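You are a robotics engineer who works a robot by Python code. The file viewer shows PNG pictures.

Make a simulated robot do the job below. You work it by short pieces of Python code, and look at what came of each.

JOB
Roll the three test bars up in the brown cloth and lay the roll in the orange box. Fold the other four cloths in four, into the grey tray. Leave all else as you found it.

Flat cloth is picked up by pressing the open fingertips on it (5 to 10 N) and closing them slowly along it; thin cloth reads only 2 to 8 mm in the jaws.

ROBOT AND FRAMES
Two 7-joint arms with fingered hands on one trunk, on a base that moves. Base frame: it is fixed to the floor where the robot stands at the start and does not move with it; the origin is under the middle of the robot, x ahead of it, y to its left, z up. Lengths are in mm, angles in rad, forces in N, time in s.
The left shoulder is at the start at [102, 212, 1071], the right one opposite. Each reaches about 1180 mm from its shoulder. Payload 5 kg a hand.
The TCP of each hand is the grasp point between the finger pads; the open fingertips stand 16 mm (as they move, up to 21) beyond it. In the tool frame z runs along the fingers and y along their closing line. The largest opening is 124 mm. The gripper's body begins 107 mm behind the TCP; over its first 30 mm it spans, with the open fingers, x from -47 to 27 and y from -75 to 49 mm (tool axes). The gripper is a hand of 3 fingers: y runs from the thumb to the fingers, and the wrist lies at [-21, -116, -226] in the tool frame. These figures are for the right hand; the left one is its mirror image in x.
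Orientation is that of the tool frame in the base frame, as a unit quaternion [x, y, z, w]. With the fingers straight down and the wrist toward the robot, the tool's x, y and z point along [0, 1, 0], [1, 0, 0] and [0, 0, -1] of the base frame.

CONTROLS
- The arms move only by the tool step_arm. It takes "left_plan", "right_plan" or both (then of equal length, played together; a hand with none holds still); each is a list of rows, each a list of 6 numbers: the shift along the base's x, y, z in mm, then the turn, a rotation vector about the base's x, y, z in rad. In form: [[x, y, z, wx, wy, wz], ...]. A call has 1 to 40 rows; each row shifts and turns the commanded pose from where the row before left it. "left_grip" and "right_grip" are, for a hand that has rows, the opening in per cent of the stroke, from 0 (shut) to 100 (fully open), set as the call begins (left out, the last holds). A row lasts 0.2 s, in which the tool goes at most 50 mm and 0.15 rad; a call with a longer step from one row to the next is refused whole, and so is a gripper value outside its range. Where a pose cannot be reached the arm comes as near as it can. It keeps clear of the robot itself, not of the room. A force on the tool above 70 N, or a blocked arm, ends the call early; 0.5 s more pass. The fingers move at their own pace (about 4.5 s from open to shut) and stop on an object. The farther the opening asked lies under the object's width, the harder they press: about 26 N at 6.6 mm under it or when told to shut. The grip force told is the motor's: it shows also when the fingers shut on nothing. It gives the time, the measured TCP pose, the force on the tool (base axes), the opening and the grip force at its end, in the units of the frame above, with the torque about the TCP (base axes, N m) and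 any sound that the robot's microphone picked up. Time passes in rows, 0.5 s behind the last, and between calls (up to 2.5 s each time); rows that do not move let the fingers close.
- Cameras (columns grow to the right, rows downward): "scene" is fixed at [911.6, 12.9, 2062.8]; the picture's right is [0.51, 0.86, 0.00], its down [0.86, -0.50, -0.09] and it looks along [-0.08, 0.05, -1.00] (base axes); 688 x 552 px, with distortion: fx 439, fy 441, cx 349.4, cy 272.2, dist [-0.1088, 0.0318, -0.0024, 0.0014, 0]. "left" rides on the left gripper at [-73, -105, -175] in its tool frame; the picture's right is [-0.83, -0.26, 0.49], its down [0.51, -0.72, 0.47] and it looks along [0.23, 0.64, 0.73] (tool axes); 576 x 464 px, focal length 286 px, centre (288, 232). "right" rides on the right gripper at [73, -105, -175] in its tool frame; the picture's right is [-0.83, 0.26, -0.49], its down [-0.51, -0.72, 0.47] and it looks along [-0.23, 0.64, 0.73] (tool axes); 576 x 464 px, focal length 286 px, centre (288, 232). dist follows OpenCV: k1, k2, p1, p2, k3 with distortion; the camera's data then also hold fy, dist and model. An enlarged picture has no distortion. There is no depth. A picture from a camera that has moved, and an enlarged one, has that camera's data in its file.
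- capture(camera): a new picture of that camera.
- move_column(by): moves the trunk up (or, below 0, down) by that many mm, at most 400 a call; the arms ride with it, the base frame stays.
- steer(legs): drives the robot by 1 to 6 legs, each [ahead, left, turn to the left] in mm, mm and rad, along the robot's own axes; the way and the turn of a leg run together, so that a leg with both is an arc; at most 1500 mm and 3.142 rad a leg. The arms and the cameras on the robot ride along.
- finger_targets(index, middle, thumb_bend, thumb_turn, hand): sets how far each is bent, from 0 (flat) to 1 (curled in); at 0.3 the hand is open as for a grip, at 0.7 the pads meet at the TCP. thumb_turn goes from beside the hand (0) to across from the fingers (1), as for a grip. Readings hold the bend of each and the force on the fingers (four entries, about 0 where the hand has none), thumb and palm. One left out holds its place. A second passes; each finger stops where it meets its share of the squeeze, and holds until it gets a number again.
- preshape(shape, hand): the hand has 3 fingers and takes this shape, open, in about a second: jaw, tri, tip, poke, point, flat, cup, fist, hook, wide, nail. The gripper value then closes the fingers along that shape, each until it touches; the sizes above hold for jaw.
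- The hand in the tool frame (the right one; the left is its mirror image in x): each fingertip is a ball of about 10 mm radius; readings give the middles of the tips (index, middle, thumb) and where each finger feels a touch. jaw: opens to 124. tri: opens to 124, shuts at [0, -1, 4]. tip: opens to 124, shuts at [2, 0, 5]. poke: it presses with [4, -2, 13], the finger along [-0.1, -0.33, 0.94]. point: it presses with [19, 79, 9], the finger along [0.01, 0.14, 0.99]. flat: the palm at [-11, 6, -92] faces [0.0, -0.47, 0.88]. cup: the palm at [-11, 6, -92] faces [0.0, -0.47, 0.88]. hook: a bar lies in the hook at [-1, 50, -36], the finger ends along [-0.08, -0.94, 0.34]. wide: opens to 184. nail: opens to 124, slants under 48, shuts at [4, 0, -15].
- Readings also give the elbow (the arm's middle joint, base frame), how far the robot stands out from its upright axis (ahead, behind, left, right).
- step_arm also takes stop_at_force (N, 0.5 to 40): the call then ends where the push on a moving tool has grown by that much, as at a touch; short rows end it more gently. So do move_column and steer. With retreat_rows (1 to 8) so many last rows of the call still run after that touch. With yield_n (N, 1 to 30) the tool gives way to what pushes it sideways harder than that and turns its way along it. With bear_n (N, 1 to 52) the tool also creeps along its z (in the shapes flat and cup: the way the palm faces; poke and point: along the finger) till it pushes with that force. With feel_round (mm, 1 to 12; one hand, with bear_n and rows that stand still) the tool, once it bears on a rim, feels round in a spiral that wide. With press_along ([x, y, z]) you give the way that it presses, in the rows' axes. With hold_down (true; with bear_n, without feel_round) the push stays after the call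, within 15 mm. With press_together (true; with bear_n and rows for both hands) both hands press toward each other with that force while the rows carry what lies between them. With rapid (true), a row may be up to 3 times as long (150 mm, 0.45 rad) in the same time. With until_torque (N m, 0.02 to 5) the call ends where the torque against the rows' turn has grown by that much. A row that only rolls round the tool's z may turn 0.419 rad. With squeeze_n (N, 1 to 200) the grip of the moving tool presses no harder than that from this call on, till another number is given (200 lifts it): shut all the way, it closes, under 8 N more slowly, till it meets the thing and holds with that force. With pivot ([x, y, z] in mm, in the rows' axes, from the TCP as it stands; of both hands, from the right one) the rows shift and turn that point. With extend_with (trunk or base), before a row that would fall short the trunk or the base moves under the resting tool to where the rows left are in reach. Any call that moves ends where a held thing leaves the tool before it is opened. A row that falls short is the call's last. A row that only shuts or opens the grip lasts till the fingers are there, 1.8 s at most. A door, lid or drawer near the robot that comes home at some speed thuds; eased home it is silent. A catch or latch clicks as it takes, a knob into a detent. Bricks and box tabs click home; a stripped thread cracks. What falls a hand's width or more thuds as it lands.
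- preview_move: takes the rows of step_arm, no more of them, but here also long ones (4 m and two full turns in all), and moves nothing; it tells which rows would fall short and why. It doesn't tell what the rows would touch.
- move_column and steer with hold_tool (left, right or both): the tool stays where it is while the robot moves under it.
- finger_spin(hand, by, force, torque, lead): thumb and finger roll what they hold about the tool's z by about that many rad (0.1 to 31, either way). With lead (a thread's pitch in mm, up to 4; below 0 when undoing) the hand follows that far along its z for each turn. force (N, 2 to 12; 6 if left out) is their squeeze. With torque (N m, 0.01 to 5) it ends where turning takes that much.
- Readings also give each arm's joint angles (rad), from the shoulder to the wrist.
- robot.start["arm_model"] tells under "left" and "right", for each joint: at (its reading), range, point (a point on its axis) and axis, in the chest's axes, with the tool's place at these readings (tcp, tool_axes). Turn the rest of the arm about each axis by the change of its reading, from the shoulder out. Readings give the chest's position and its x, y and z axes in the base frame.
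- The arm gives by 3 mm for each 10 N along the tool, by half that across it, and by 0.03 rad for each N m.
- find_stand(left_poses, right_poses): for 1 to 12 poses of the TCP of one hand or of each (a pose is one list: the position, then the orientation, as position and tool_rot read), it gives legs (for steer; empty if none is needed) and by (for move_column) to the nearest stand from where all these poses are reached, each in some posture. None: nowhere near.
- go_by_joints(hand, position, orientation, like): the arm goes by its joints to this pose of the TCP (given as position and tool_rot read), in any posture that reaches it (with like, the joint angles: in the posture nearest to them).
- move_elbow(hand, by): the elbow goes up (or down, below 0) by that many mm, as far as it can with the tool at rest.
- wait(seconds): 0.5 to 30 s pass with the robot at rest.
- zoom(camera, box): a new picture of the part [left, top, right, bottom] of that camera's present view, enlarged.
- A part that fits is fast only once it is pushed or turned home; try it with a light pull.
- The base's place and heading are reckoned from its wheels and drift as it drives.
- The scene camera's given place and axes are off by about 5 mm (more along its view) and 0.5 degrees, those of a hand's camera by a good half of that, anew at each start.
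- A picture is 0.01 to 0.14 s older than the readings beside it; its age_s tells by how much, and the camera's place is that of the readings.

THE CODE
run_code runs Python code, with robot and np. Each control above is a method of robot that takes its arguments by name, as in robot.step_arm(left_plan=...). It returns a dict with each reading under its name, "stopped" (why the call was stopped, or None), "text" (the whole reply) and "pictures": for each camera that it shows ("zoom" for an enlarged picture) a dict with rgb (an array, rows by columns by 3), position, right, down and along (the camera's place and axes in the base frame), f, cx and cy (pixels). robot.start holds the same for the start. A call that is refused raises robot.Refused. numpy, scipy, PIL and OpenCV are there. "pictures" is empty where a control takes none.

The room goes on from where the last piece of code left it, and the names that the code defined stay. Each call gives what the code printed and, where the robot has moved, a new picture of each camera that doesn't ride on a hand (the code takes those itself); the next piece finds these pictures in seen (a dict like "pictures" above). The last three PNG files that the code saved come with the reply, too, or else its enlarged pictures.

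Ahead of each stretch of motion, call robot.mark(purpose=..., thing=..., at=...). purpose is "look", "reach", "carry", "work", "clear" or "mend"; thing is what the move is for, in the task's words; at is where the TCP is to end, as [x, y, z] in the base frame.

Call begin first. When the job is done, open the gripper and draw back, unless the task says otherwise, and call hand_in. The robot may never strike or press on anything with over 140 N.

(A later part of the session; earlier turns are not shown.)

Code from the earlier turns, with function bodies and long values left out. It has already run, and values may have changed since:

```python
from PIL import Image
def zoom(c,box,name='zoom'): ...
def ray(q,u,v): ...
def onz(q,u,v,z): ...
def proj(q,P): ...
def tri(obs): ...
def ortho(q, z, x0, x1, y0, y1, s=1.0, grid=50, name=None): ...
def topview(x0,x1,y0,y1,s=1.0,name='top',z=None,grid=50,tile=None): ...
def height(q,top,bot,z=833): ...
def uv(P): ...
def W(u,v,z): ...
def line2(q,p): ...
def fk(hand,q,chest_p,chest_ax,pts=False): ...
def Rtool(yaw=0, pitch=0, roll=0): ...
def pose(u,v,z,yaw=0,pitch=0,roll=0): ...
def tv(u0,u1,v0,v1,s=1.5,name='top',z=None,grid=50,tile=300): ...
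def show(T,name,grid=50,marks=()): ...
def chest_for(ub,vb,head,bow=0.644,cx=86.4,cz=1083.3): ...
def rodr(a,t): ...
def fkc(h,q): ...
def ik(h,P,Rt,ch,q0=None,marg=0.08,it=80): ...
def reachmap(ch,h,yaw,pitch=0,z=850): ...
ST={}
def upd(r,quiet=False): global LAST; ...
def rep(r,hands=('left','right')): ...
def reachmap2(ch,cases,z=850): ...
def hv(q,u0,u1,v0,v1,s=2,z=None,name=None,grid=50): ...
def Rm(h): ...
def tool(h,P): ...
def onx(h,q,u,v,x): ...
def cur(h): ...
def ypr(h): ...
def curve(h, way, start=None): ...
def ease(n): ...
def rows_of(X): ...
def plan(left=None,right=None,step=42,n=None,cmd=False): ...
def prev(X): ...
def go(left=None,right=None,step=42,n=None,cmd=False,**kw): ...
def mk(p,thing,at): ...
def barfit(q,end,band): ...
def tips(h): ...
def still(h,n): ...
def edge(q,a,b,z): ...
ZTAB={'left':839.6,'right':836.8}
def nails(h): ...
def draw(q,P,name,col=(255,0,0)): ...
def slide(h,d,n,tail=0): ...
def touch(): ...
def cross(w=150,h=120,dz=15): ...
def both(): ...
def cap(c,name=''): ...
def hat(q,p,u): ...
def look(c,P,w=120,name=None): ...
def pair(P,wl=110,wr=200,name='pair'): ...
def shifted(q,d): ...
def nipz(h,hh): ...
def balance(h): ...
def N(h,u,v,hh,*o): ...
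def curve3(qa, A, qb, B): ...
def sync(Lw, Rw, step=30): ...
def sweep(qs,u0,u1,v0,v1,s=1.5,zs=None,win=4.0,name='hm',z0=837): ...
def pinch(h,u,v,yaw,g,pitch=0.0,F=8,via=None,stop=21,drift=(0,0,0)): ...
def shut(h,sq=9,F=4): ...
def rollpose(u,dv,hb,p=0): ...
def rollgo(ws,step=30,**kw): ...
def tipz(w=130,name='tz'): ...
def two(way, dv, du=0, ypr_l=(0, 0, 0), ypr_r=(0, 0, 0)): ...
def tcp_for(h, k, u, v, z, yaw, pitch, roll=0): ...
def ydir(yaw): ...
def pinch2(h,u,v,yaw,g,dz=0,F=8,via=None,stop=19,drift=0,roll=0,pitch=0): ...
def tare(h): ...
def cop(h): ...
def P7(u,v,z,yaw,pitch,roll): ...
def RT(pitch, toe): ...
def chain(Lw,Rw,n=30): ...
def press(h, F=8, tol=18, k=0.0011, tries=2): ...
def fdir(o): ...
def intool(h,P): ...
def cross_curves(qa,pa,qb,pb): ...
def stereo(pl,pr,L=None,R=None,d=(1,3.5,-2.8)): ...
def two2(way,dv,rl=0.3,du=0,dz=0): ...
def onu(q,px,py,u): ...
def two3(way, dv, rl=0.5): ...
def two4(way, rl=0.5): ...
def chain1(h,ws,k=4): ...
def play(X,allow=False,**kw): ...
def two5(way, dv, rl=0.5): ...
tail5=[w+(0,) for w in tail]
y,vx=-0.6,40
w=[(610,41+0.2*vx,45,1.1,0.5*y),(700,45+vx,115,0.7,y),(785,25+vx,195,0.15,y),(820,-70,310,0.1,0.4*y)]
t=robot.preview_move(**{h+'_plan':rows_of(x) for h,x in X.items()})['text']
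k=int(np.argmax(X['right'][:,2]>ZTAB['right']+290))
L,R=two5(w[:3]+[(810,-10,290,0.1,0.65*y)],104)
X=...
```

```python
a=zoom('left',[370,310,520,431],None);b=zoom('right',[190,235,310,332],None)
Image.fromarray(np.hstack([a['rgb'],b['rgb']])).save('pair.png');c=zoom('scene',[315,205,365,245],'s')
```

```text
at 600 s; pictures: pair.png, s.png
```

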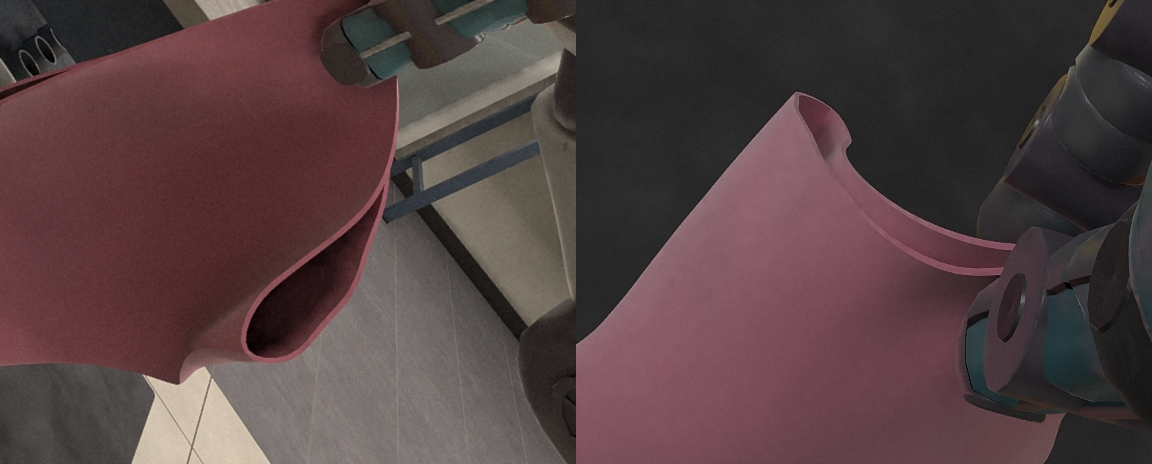

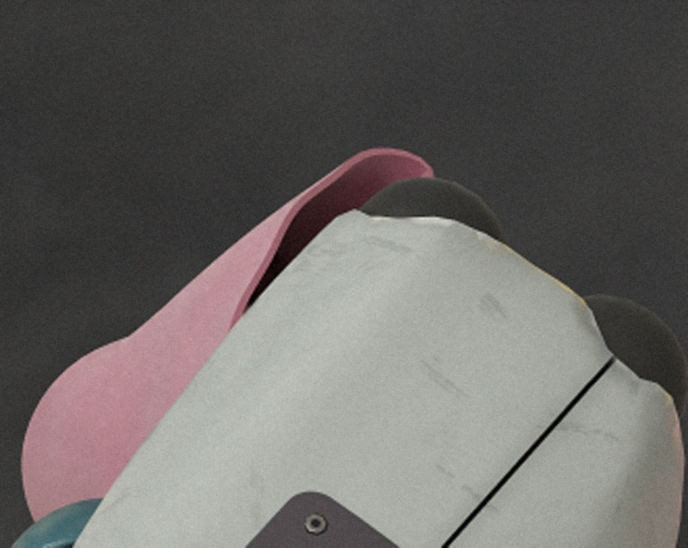

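```python
cs=shifted(c,(6,3,0))
for nm,o_ in dict(outer=[(a,290,359),(b,221,94)],outer3=[(a,290,359),(b,221,94),(cs,375,150)],inner=[(a,246,340),(b,272,135)],inner3=[(a,246,340),(b,272,135),(cs,432,172)]).items():
    P,e=tri(o_);print(nm,uv(P).round(1),e)
print('outer lip');
for Pq,e in cross_curves(a,[(325,325),(355,280),(378,220),(392,160),(398,100)],b,[(221,94),(225,120),(245,155),(280,205),(330,250),(380,271),(425,272)]): print(uv(Pq).round(),e)
print('fold edge')
for Pq,e in cross_curves(a,[(240,362),(200,368),(178,383)],b,[(221,94),(170,155),(110,225),(60,295),(0,345)]): print(uv(Pq).round(),e)
```

```text
outer [ 727.7  -11.7 1085.6] [0.9, 0.9]
outer3 [ 727.8  -11.9 1085.6] [1.2, 0.7, 0.5]
inner [ 738.8   -8.4 1079.8] [3.4, 3.4]
inner3 [ 738.    -7.6 1080. ] [2.5, 4.4, 2.0]
outer lip
[ 729.  -20. 1096.] [0.7, 0.7]
[ 731.  -30. 1106.] [0.0, 0.0]
[ 737.  -43. 1118.] [0.1, 0.1]
[ 745.  -55. 1128.] [0.1, 0.1]
[ 755.  -66. 1138.] [0.1, 0.1]
fold edge
[ 726.  -25. 1069.] [0.0, 0.0]
[ 723.  -39. 1052.] [0.0, 0.0]
[ 723.  -37. 1045.] [0.0, 0.0]
at 600 s; pictures: none, as the robot has not moved
```

```python
o=(0,0,-1.3);T=np.array([735,-27,1083.])
mk('mend','pink cloth, take its dropped corner again',T)
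go([(790,85,1092,-0.15,0,-1.3),(*(T-50*fdir(o)),*o),(*T,*o)],step=34,hold=1)
a=look('left',np.array(ST['left_position']),220);b=zoom('right',[150,200,350,361],None);Image.fromarray(np.hstack([a['rgb'],b['rgb']])).save('pair.png');c=zoom('scene',[310,195,370,243],'s')
```

```text
t 602.6 stopped None
  left uvz [ 735.4  -26.4 1083. ] F [ 0.1 -0.2  0. ] gap 40.8 gf 0.0 ff [0.0, 0.1, 0.1, 0.1, 0.0, 0.0] elb [380. 547. 997.]
at 603 s; pictures: scene, pair.png, s.png
```

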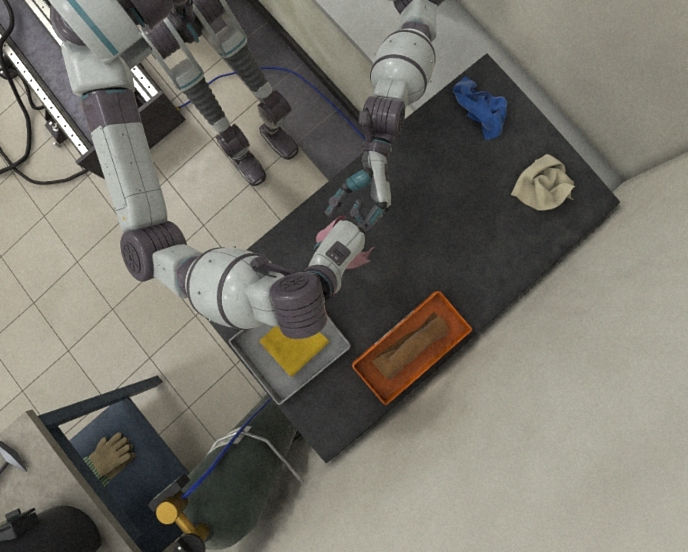

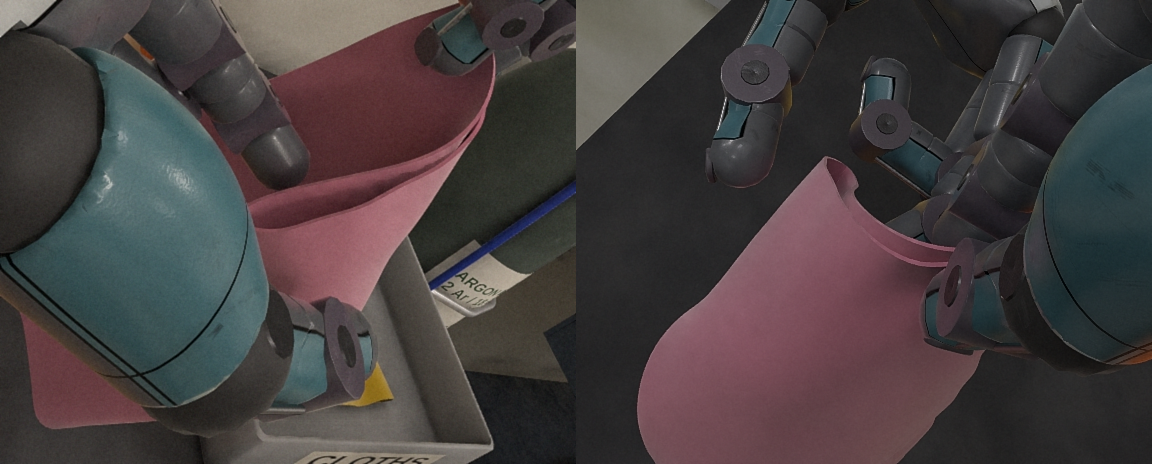

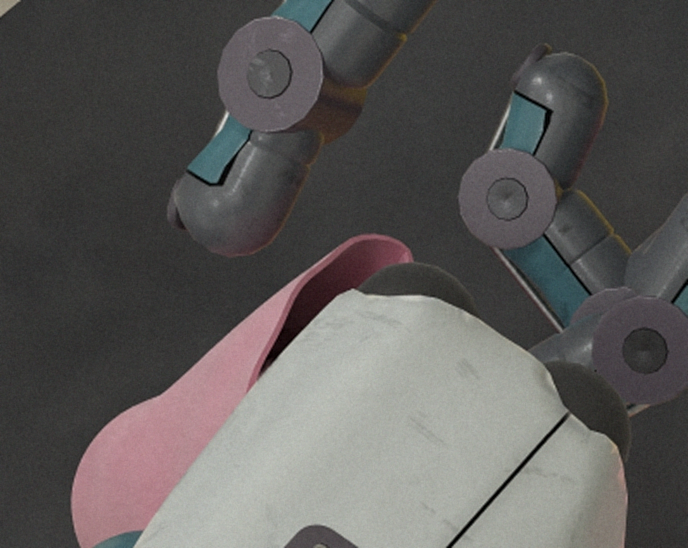

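```python
play({'left':slide('left',list(5*fdir(o)),3,8)},lg=0,squeeze_n=11);print(ST['left_fingertips'])
a=look('left',np.array(ST['left_position']),220,'a')
Lw=[(757,-18,1104,0,0.05,-1.05),(782,-2,1130,0,0.12,-0.75),(795,0,1147,0,0.2,-0.5)]
Rw=[(786,-80,1145,1.1,0.12,0.2),(792,-96,1145,0.5,0.16,0.38),(795,-98,1145,0,0.2,0.5)]
X=sync(Lw,Rw,step=36);print(np.linalg.norm(X['left'][:,:3]-X['right'][:,:3],axis=1).round())
play(X,hold=2);print(ST['left_joint angles'],ST['right_joint angles'])
Lf,Rf=both();c=zoom('scene',[310,205,410,285],'s')
```

```text
t 605.9 stopped None
  left uvz [ 734.8  -31.5 1081.5] F [ 0.2 -0.1  0.1] gap 0.0 gf 9.3 ff [0.1, 0.0, 0.0, 0.1, 0.0, 0.0] elb [381. 542. 994.]
[[-2.7, 9.3, 5.4], [12.1, -4.3, -56.7], [-0.4, -12.1, 5.3]]
[83. 82. 81. 80. 79. 79. 79. 81. 83. 87. 90. 94. 95. 96. 97. 97. 98. 98. 98.]
t 610.5 stopped None
  left uvz [ 795.1   -0.4 1147.6] F [ 0.1 -2.3 -0.9] gap 0.0 gf 10.7 ff [0.0, 0.1, 0.0, 0.0, 0.0, 0.1] elb [ 498.  514. 1148.]
  right uvz [ 794.7  -97.7 1145. ] F [0.2 0.7 0.7] gap 0.0 gf 8.6 ff [0.1, 0.0, 0.0, 0.0, 0.1, 0.0] elb [ 406. -494. 1047.]
[1.67, 0.66, -1.065, 2.047, 0.77, -1.246, 1.407] [1.278, 0.757, -0.513, 2.073, 0.908, -1.326, 0.977]
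at 611 s; pictures: scene, a.png, both.png, s.png
```

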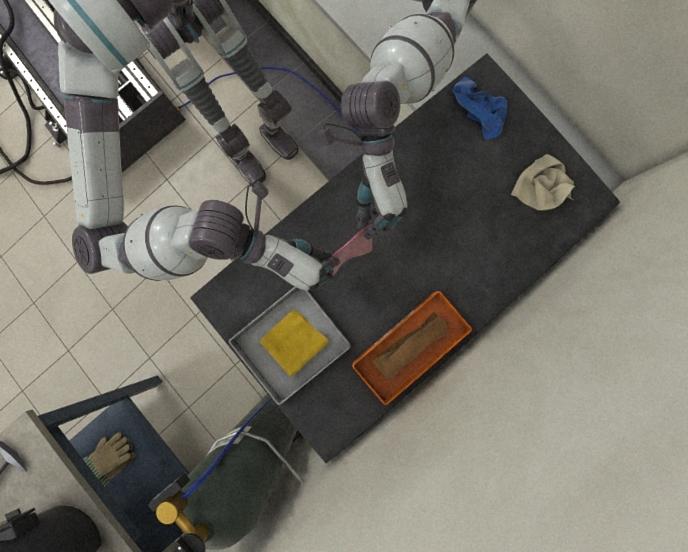

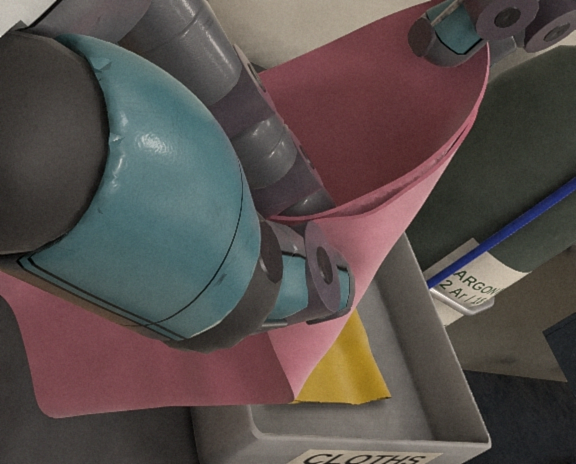

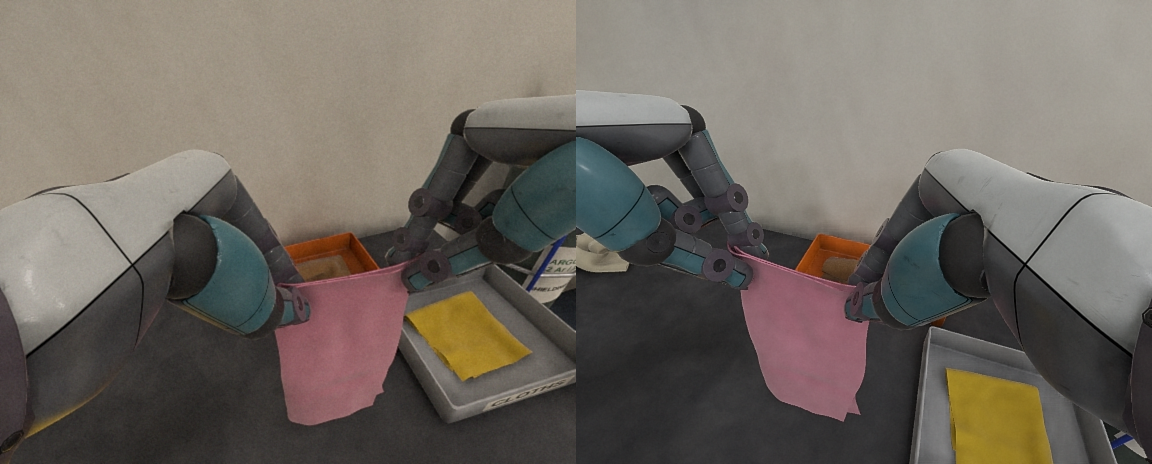

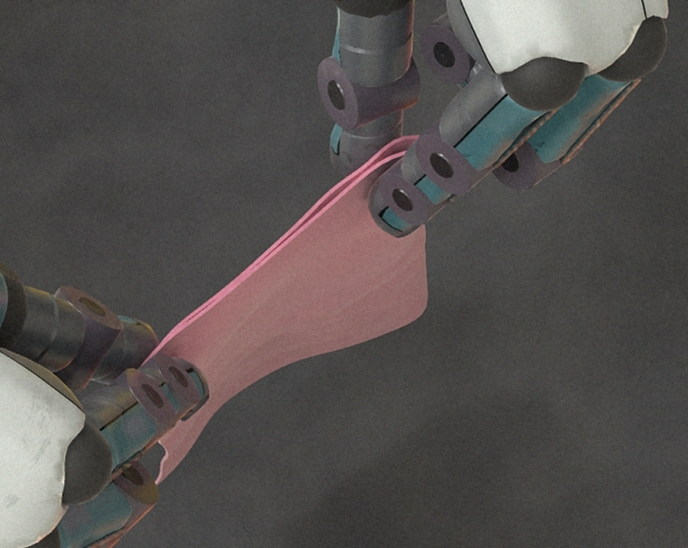

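```python
print(stereo((297,423),(193,390),d=(0,0,0)),stereo((373,405),(268,421),d=(0,0,0)),stereo((385,391),(285,414),d=(0,0,0)))
mk('carry','pink cloth into the grey tray',(803,-314,1125))
L,R=two2([(798,-90,316,0.2),(803,-275,318,0.2),(803,-314,305,0.2),(803,-314,288,0.2)],93,rl=0.5,du=0)
X=sync(L,R,step=32);print(len(X['left']))
play(X,hold=2);print(ST['left_joint angles'],ST['right_joint angles'])
Lf,Rf=both();tv(700,1020,-490,-150,1.9,'top',z=860,grid=25)
```

```text
(array([788.5,   7.9, 921.9]), [1.2, 1.2]) (array([787.8, -92.1, 903.9]), [1.6, 1.6]) (array([ 795.1, -110.6,  918. ]), [2.6, 2.6])
12
t 614.4 stopped None
  left uvz [ 803.2 -268.1 1127.1] F [ 0.3 -0.8 -0.2] gap 0.0 gf 11.3 ff [0.0, 0.0, 0.1, 0.0, 0.0, 0.1] elb [ 583.  275. 1153.]
  right uvz [ 802.8 -361.1 1125.1] F [ 0.1 -1.5  0.7] gap 0.0 gf 4.0 ff [0.0, 0.0, 0.0, 0.1, 0.0, 0.0] elb [ 271. -598. 1090.]
[1.749, 0.133, -1.227, 1.703, 0.55, -1.332, 1.562] [1.009, 1.087, -0.202, 1.827, 1.36, -1.098, 0.487]
at 616 s; pictures: scene, both.png, top.png
```

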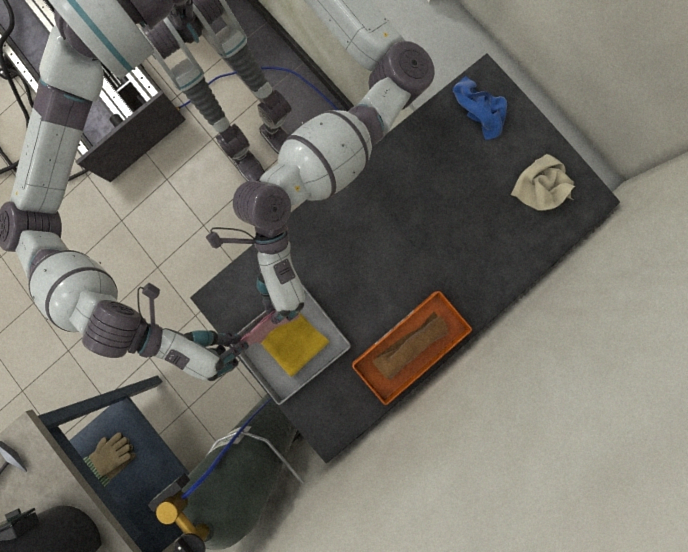

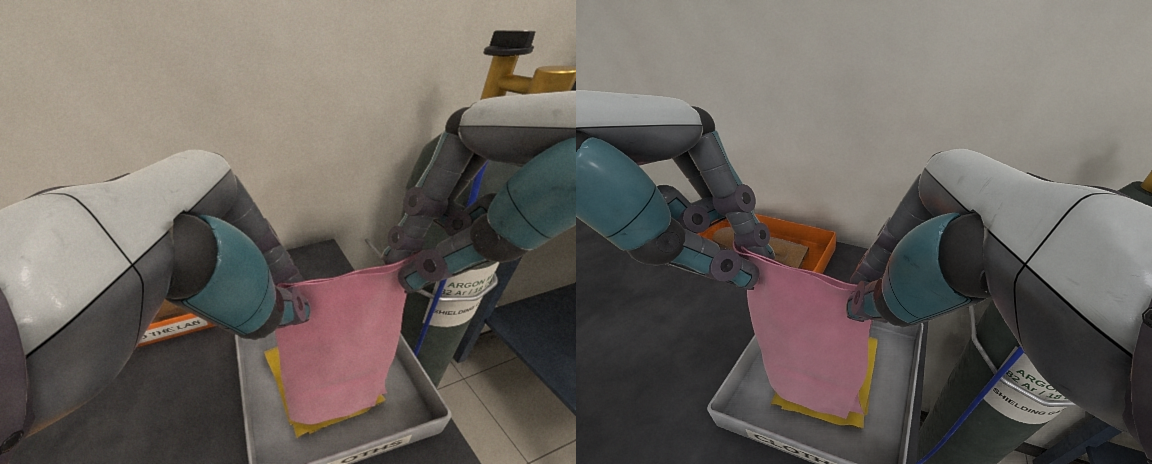

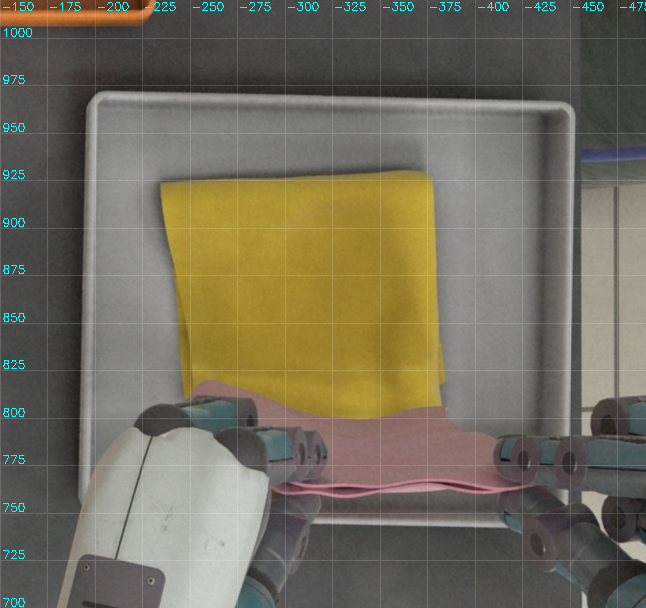

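```python
mk('work','fold the pink cloth in four in the tray',(949,-314,970))
L,R=two2([(808,-314,258,0.18),(828,-314,237,0.15),(880,-314,191,0.08),(929,-314,149,0.03),(949,-314,133,0.03)],93,rl=0.5,du=0)
play(sync(L,R,step=22))
Lf,Rf=both();tv(700,1020,-490,-150,1.9,'top',z=855,grid=25)
```

```text
t 619.0 stopped None
  left uvz [ 948.9 -266.6  973.3] F [ 0.1 -0.3  0.2] gap 0.0 gf 11.2 ff [0.1, 0.1, 0.1, 0.0, 0.0, 0.1] elb [ 573.  222. 1116.]
  right uvz [ 949.3 -359.8  970.3] F [ 0.3 -1.1  0.9] gap 0.0 gf 4.0 ff [0.1, 0.1, 0.0, 0.0, 0.1, 0.0] elb [ 398. -498. 1045.]
at 619 s; pictures: scene, both.png, top.png
```

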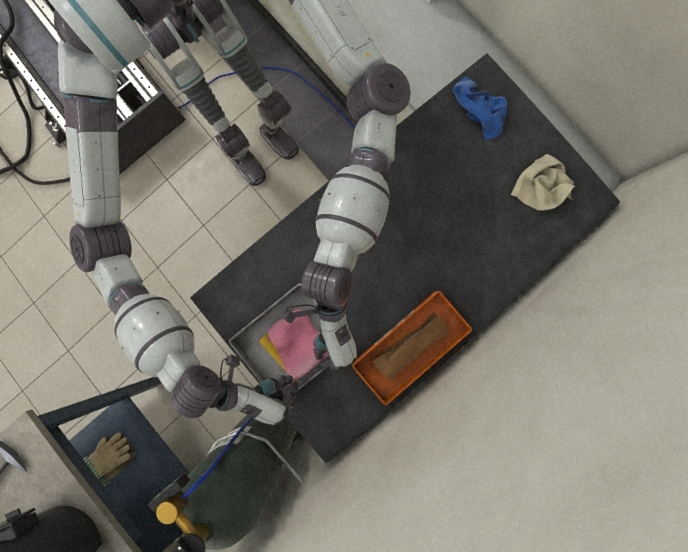

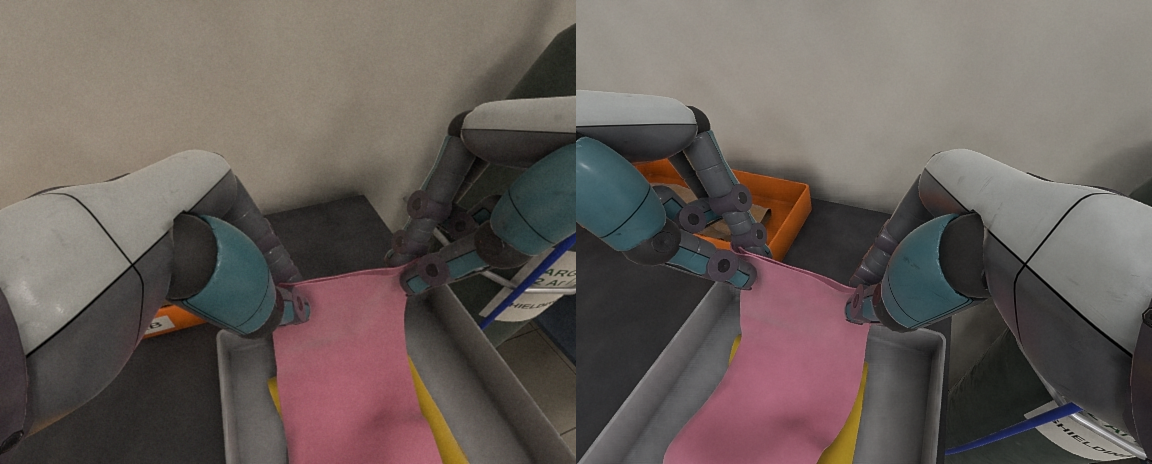

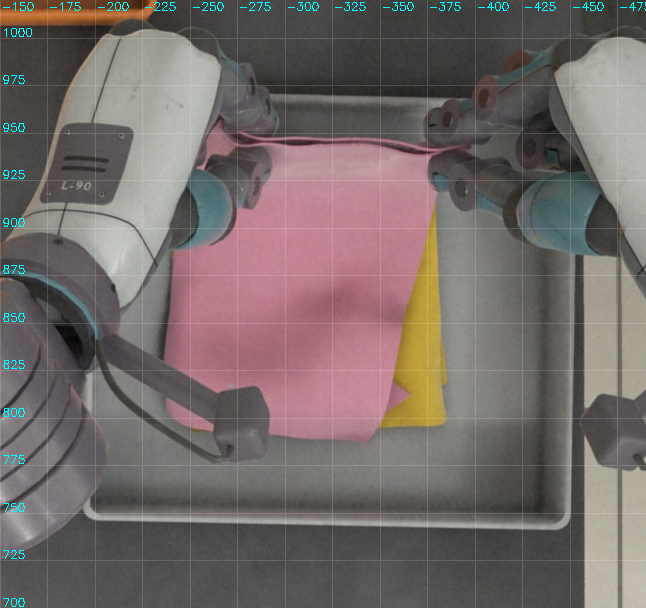

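```python
c=zoom('scene',[255,305,335,369],'s');tv(760,960,-420,-200,3.2,'top',z=858,grid=0)
```

```text
at 619 s; pictures: s.png, top.png
```

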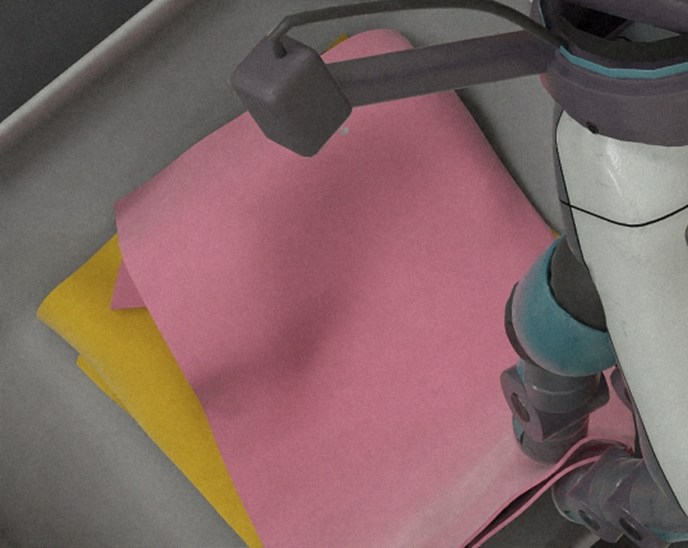

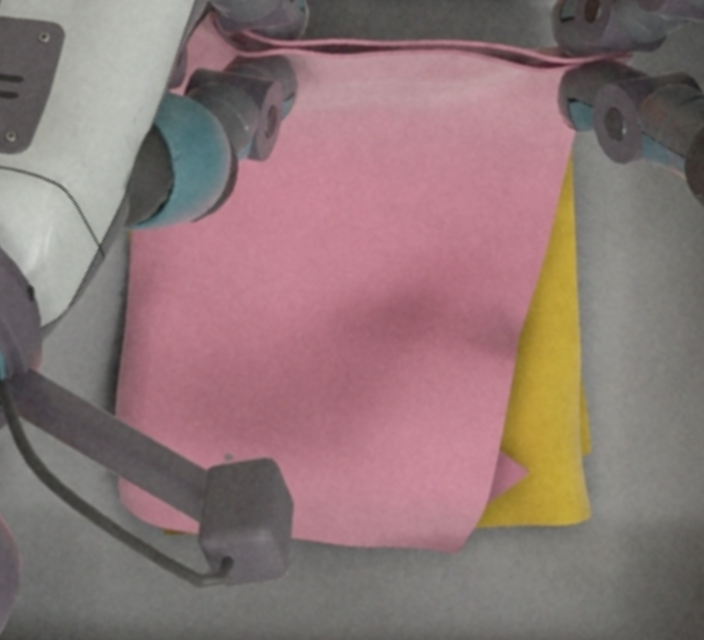

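```python
mk('mend','pink cloth, roll its tucked end out',(986,-314,1012))
L,R=two2([(986,-314,175,0.0)],93,rl=0.5,du=0)
play(sync(L,R,step=16))
Lf,Rf=both();tv(740,1000,-440,-180,2.6,'top',z=855,grid=25)
```

```text
t 620.8 stopped None
  left uvz [ 986.3 -267.7 1014. ] F [ 0.3 -0.4  0. ] gap 0.0 gf 11.3 ff [0.0, 0.1, 0.0, 0.0, 0.0, 0.0] elb [ 585.  196. 1164.]
  right uvz [ 985.2 -360.5 1010.8] F [ 0.1 -1.3  0.7] gap 0.0 gf 3.0 ff [0.0, 0.0, 0.0, 0.1, 0.1, 0.0] elb [ 442. -477. 1076.]
at 622 s; pictures: scene, both.png, top.png
```

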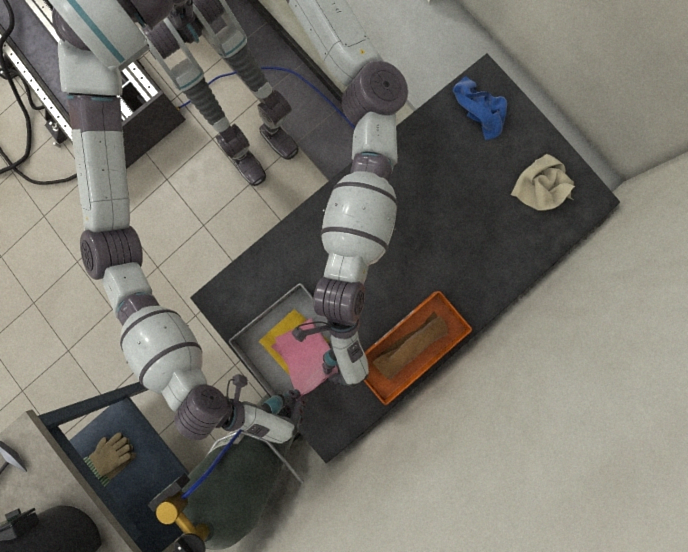

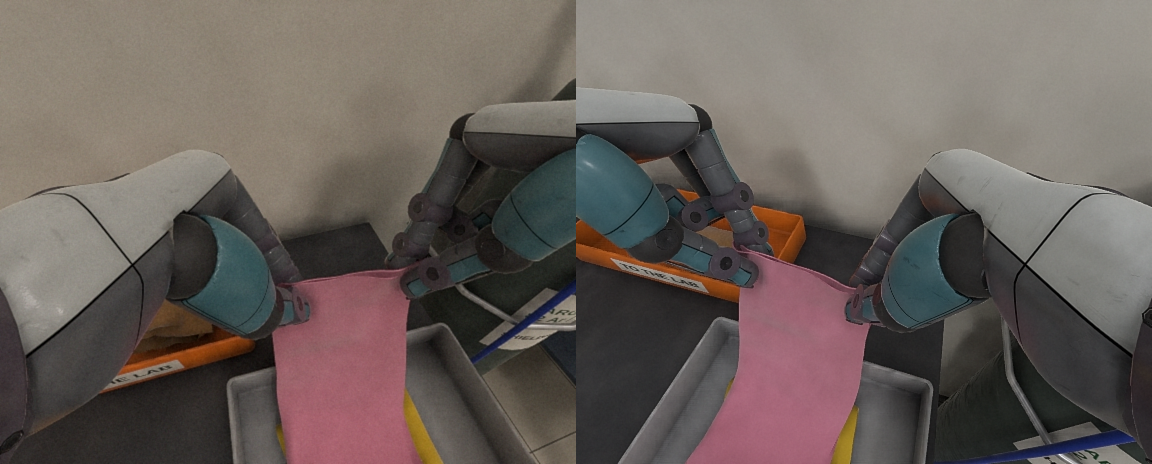

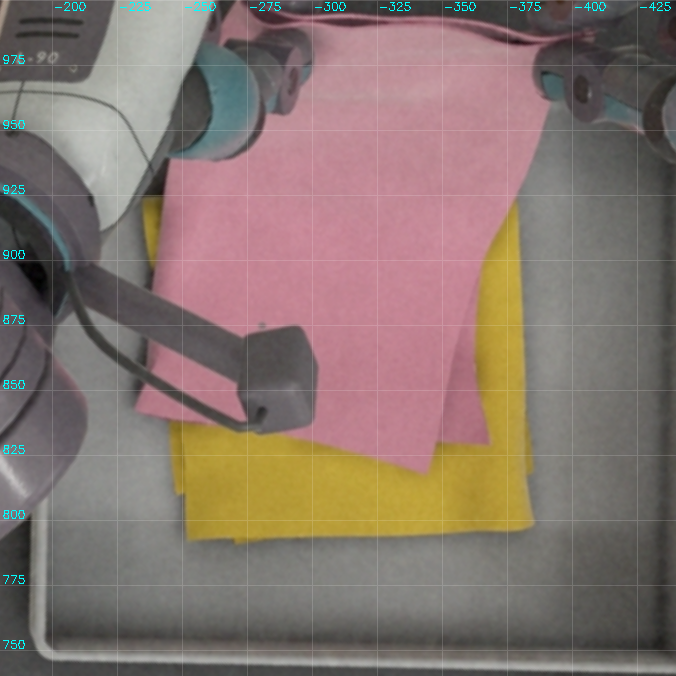

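```python
mk('mend','pink cloth, lay its lower half again',(948,-321,970))
L,R=two2([(935,-316,224,0.05),(870,-319,256,0.12),(810,-321,268,0.18),(783,-321,262,0.2)],93,rl=0.5,du=0)
play(sync(L,R,step=24),hold=3,quiet=True)
L,R=two2([(790,-321,249,0.18),(815,-321,239,0.16),(846,-321,220,0.12),(872,-321,198,0.1)],93,rl=0.5,du=0)
play(sync(L,R,step=18))
Lf,Rf=both();tv(740,1000,-440,-180,2.6,'top',z=855,grid=25)
```

```text
t 627.4 stopped None
  left uvz [ 871.9 -275.3 1038.1] F [ 0.5 -0.3 -0.5] gap 0.0 gf 10.0 ff [0.0, 0.0, 0.0, 0.1, 0.1, 0.1] elb [ 582.  261. 1145.]
  right uvz [ 872.6 -367.2 1034. ] F [ 0.3 -1.5  0.7] gap 0.0 gf 4.0 ff [0.0, 0.1, 0.1, 0.1, 0.1, 0.0] elb [ 328. -555. 1057.]
at 628 s; pictures: scene, both.png, top.png
```

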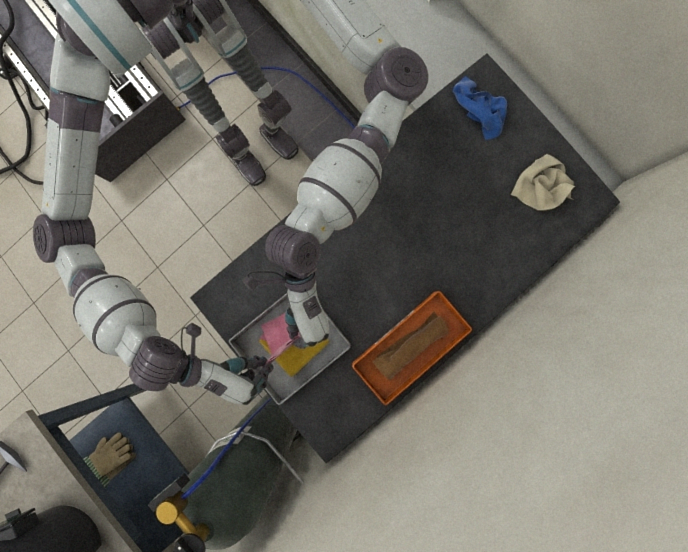

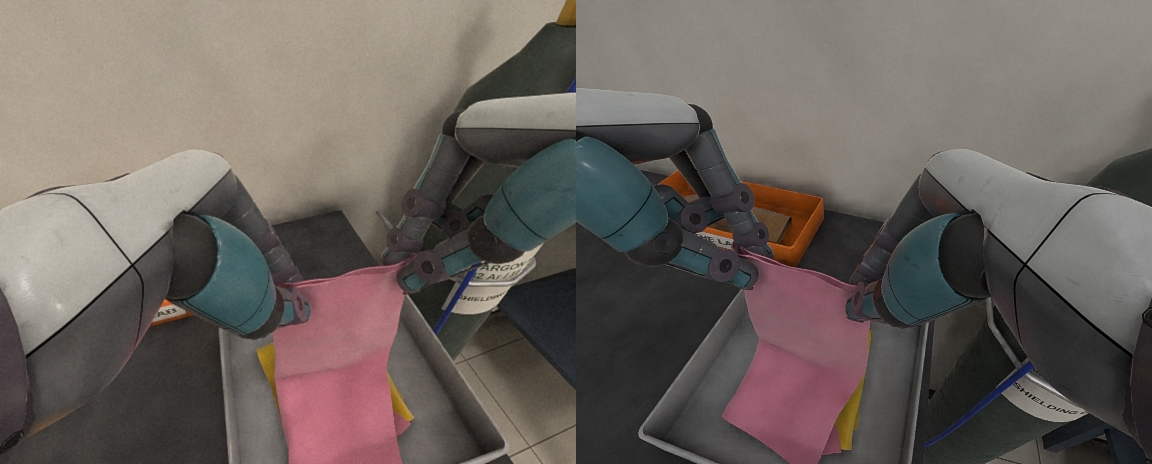

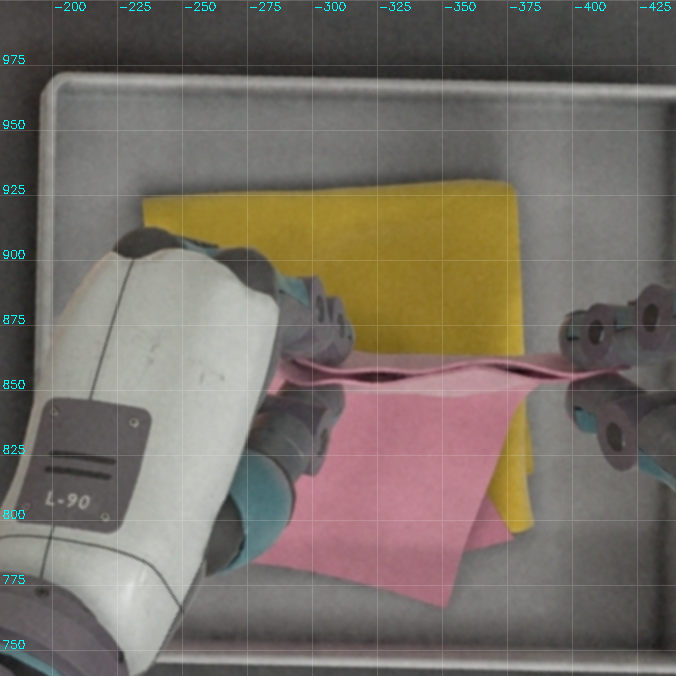

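```python
L,R=two2([(920,-322,187,0.06),(958,-322,174,0.03),(953,-322,150,0.03),(945,-322,133,0.03)],93,rl=0.5,du=0)
play(sync(L,R,step=18))
Lf,Rf=both();tv(740,1000,-440,-180,2.6,'top',z=855,grid=25)
```

```text
t 630.1 stopped None
  left uvz [ 944.8 -275.1  971.8] F [ 0.5 -0.8  0. ] gap 0.0 gf 10.9 ff [0.0, 0.0, 0.0, 0.0, 0.0, 0.0] elb [ 578.  219. 1134.]
  right uvz [ 944.6 -368.9  970.5] F [ 0.5 -1.2  0.7] gap 0.0 gf 4.1 ff [0.1, 0.0, 0.1, 0.0, 0.1, 0.1] elb [ 394. -504. 1046.]
at 630 s; pictures: scene, both.png, top.png
```

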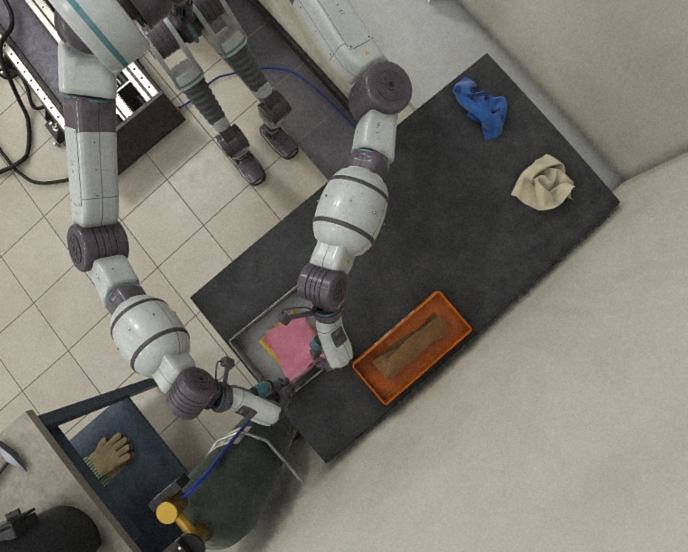

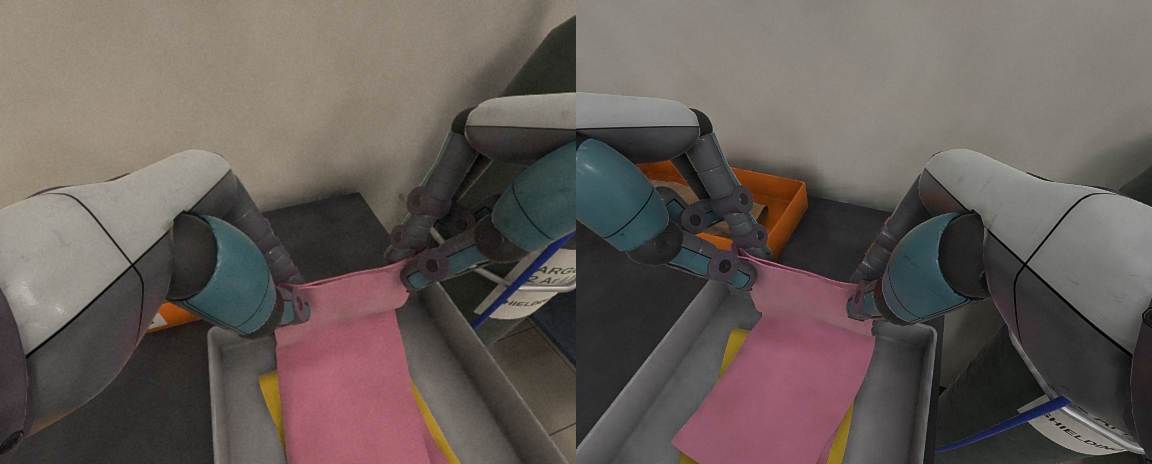

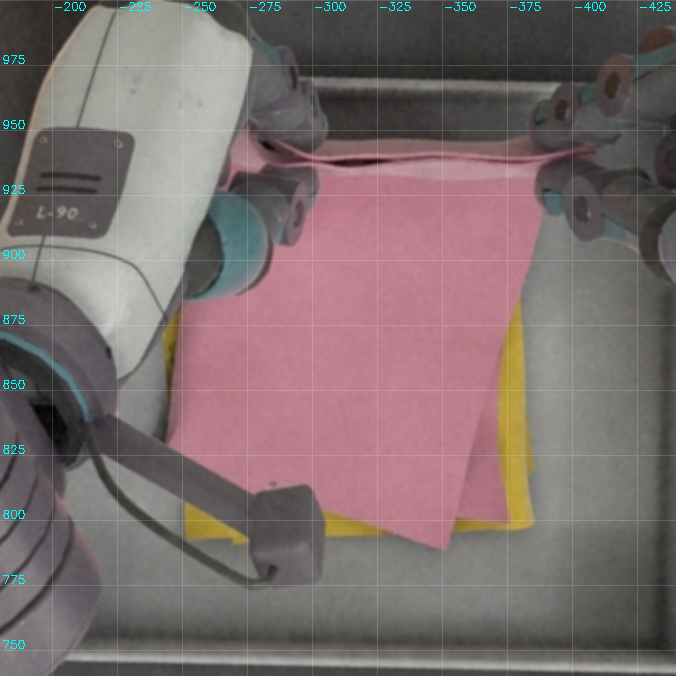

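```python
mk('work','fold the pink cloth in four in the tray',(846,-306,904))
L,R=two5([(922,-319,133,0.1,-0.1),(887,-313,118,0.2,-0.2),(858,-308,88,0.32,-0.25),(846,-306,67,0.38,-0.26)],93)
play(sync(L,R,step=20))
Lf,Rf=both();tv(740,1000,-440,-180,2.6,'top',z=860,grid=25)
```

```text
t 632.7 stopped None
  left uvz [ 859.  -260.8  906.3] F [ 0.4 -0.7  0. ] gap 0.0 gf 11.0 ff [0.1, 0.0, 0.0, 0.0, 0.0, 0.0] elb [ 538.  311. 1039.]
  right uvz [ 833.9 -351.   904.1] F [ 0.6 -1.2  0.6] gap 0.0 gf 4.0 ff [0.0, 0.0, 0.0, 0.0, 0.1, 0.1] elb [ 208. -547.  971.]
at 633 s; pictures: scene, both.png, top.png
```

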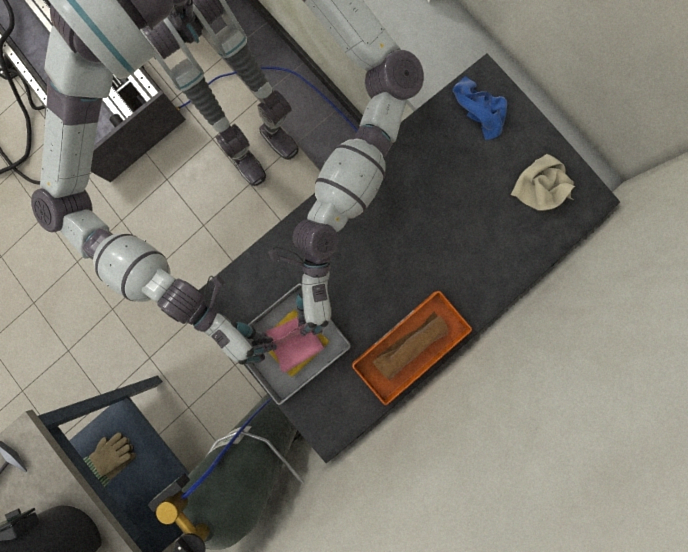

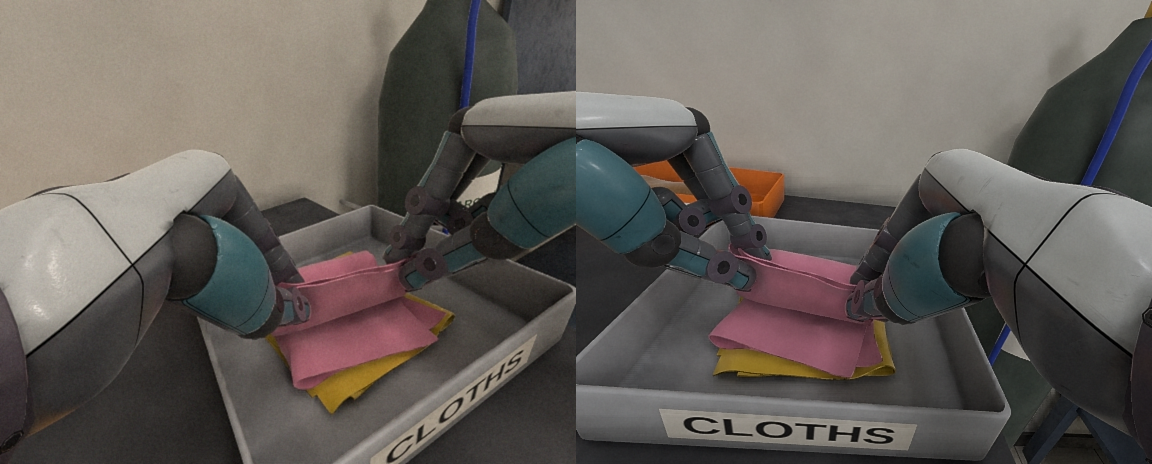

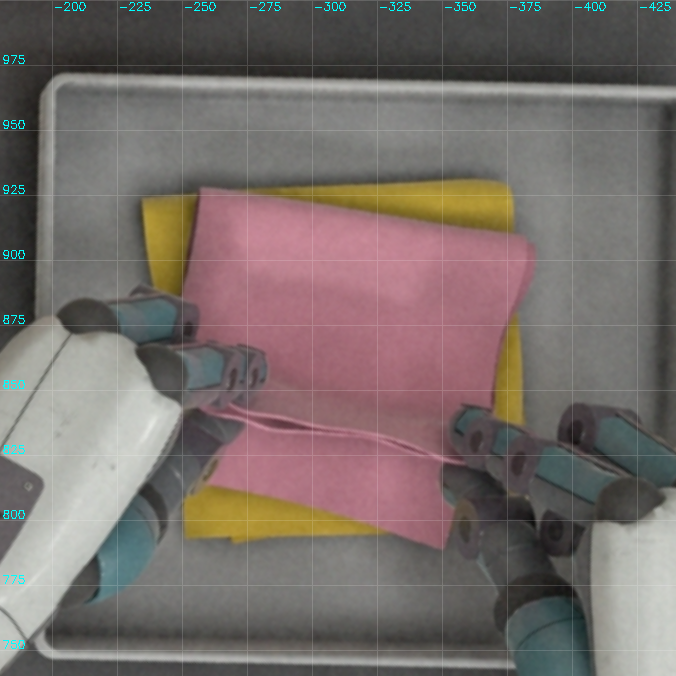

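```python
L,R=two5([(835,-304,54,0.42,-0.26)],93)
play(sync(L,R,step=12),quiet=True)
mk('clear','pink cloth',(795,-300,965))
play({'left':slide('left',[-3,0,1],2,1),'right':slide('right',[-3,0,1],2,1)},lg=20,rg=20,quiet=True)
L,R=two5([(815,-299,62,0.38,-0.24)],108);L2,R2=two5([(802,-297,92,0.3,-0.15)],135);L3,R3=two5([(792,-297,128,0.25,0)],170)
play(sync(L+L2+L3,R+R2+R3,step=18))
Lf,Rf=both();tv(740,1000,-440,-180,2.6,'top',z=862,grid=25)
```

```text
t 637.7 stopped None
  left uvz [ 792.1 -211.7  966.9] F [ 0.4 -0.3 -0.1] gap 19.2 gf 0.0 ff [0.0, 0.0, 0.0, 0.0, 0.0, 0.1] elb [ 531.  340. 1037.]
  right uvz [ 792.2 -382.   964.9] F [ 0.5 -1.6  0.8] gap 21.6 gf 0.1 ff [0.0, 0.1, 0.0, 0.1, 0.1, 0.1] elb [ 204. -614. 1086.]
at 638 s; pictures: scene, both.png, top.png
```

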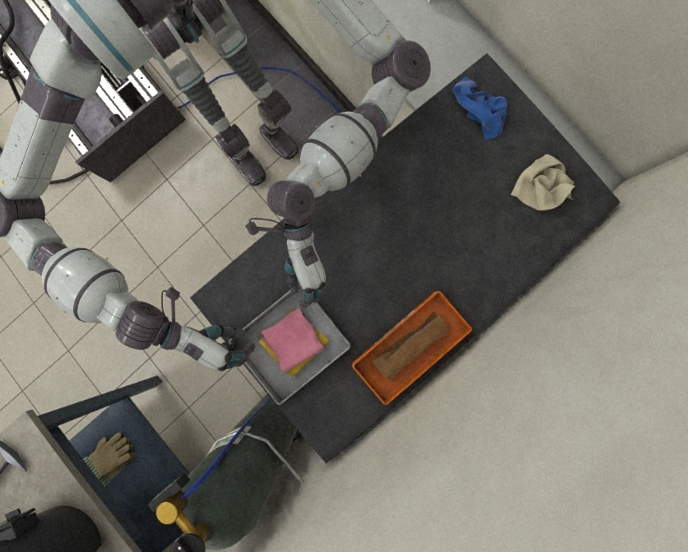

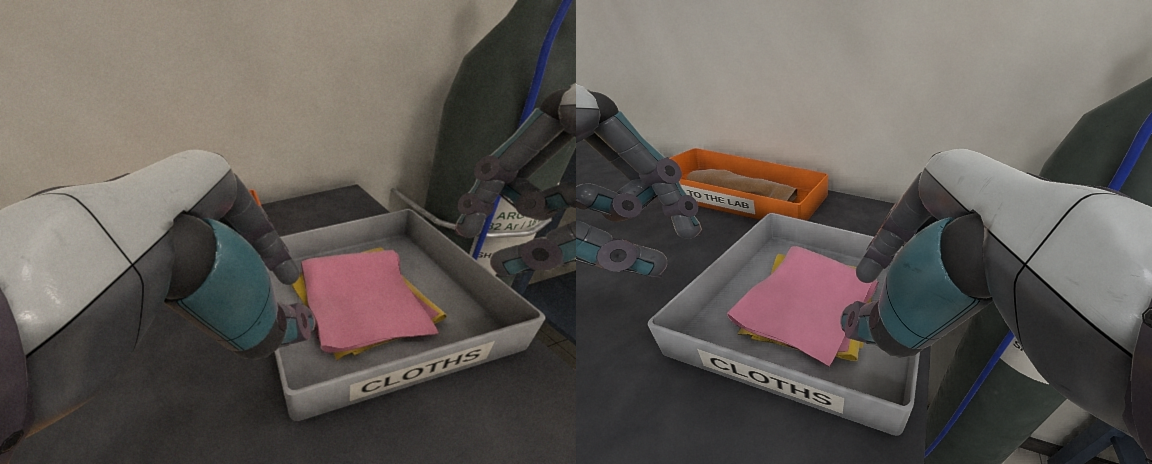

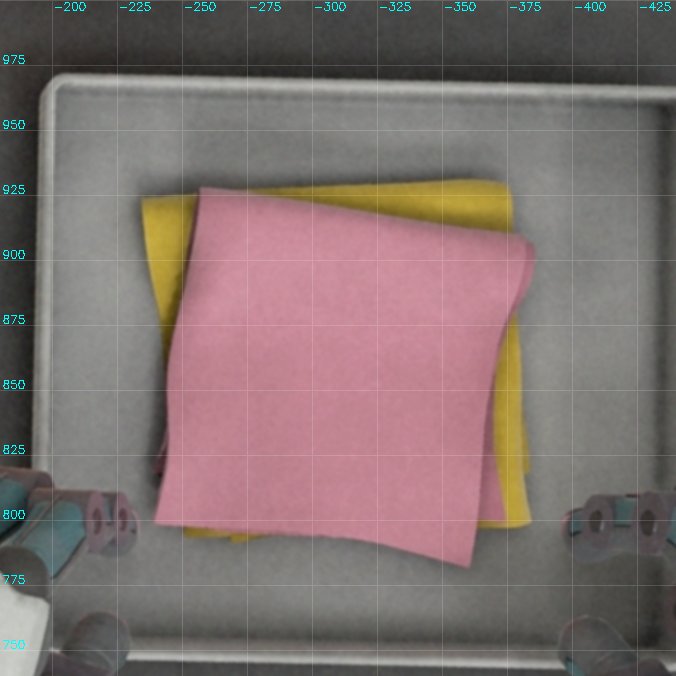

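```python
T=tv(560,820,440,680,3,'blue',z=848,grid=25);T=tv(880,1110,400,660,3,'beige',z=852,grid=25)
```

```text
at 638 s; pictures: blue.png, beige.png
```

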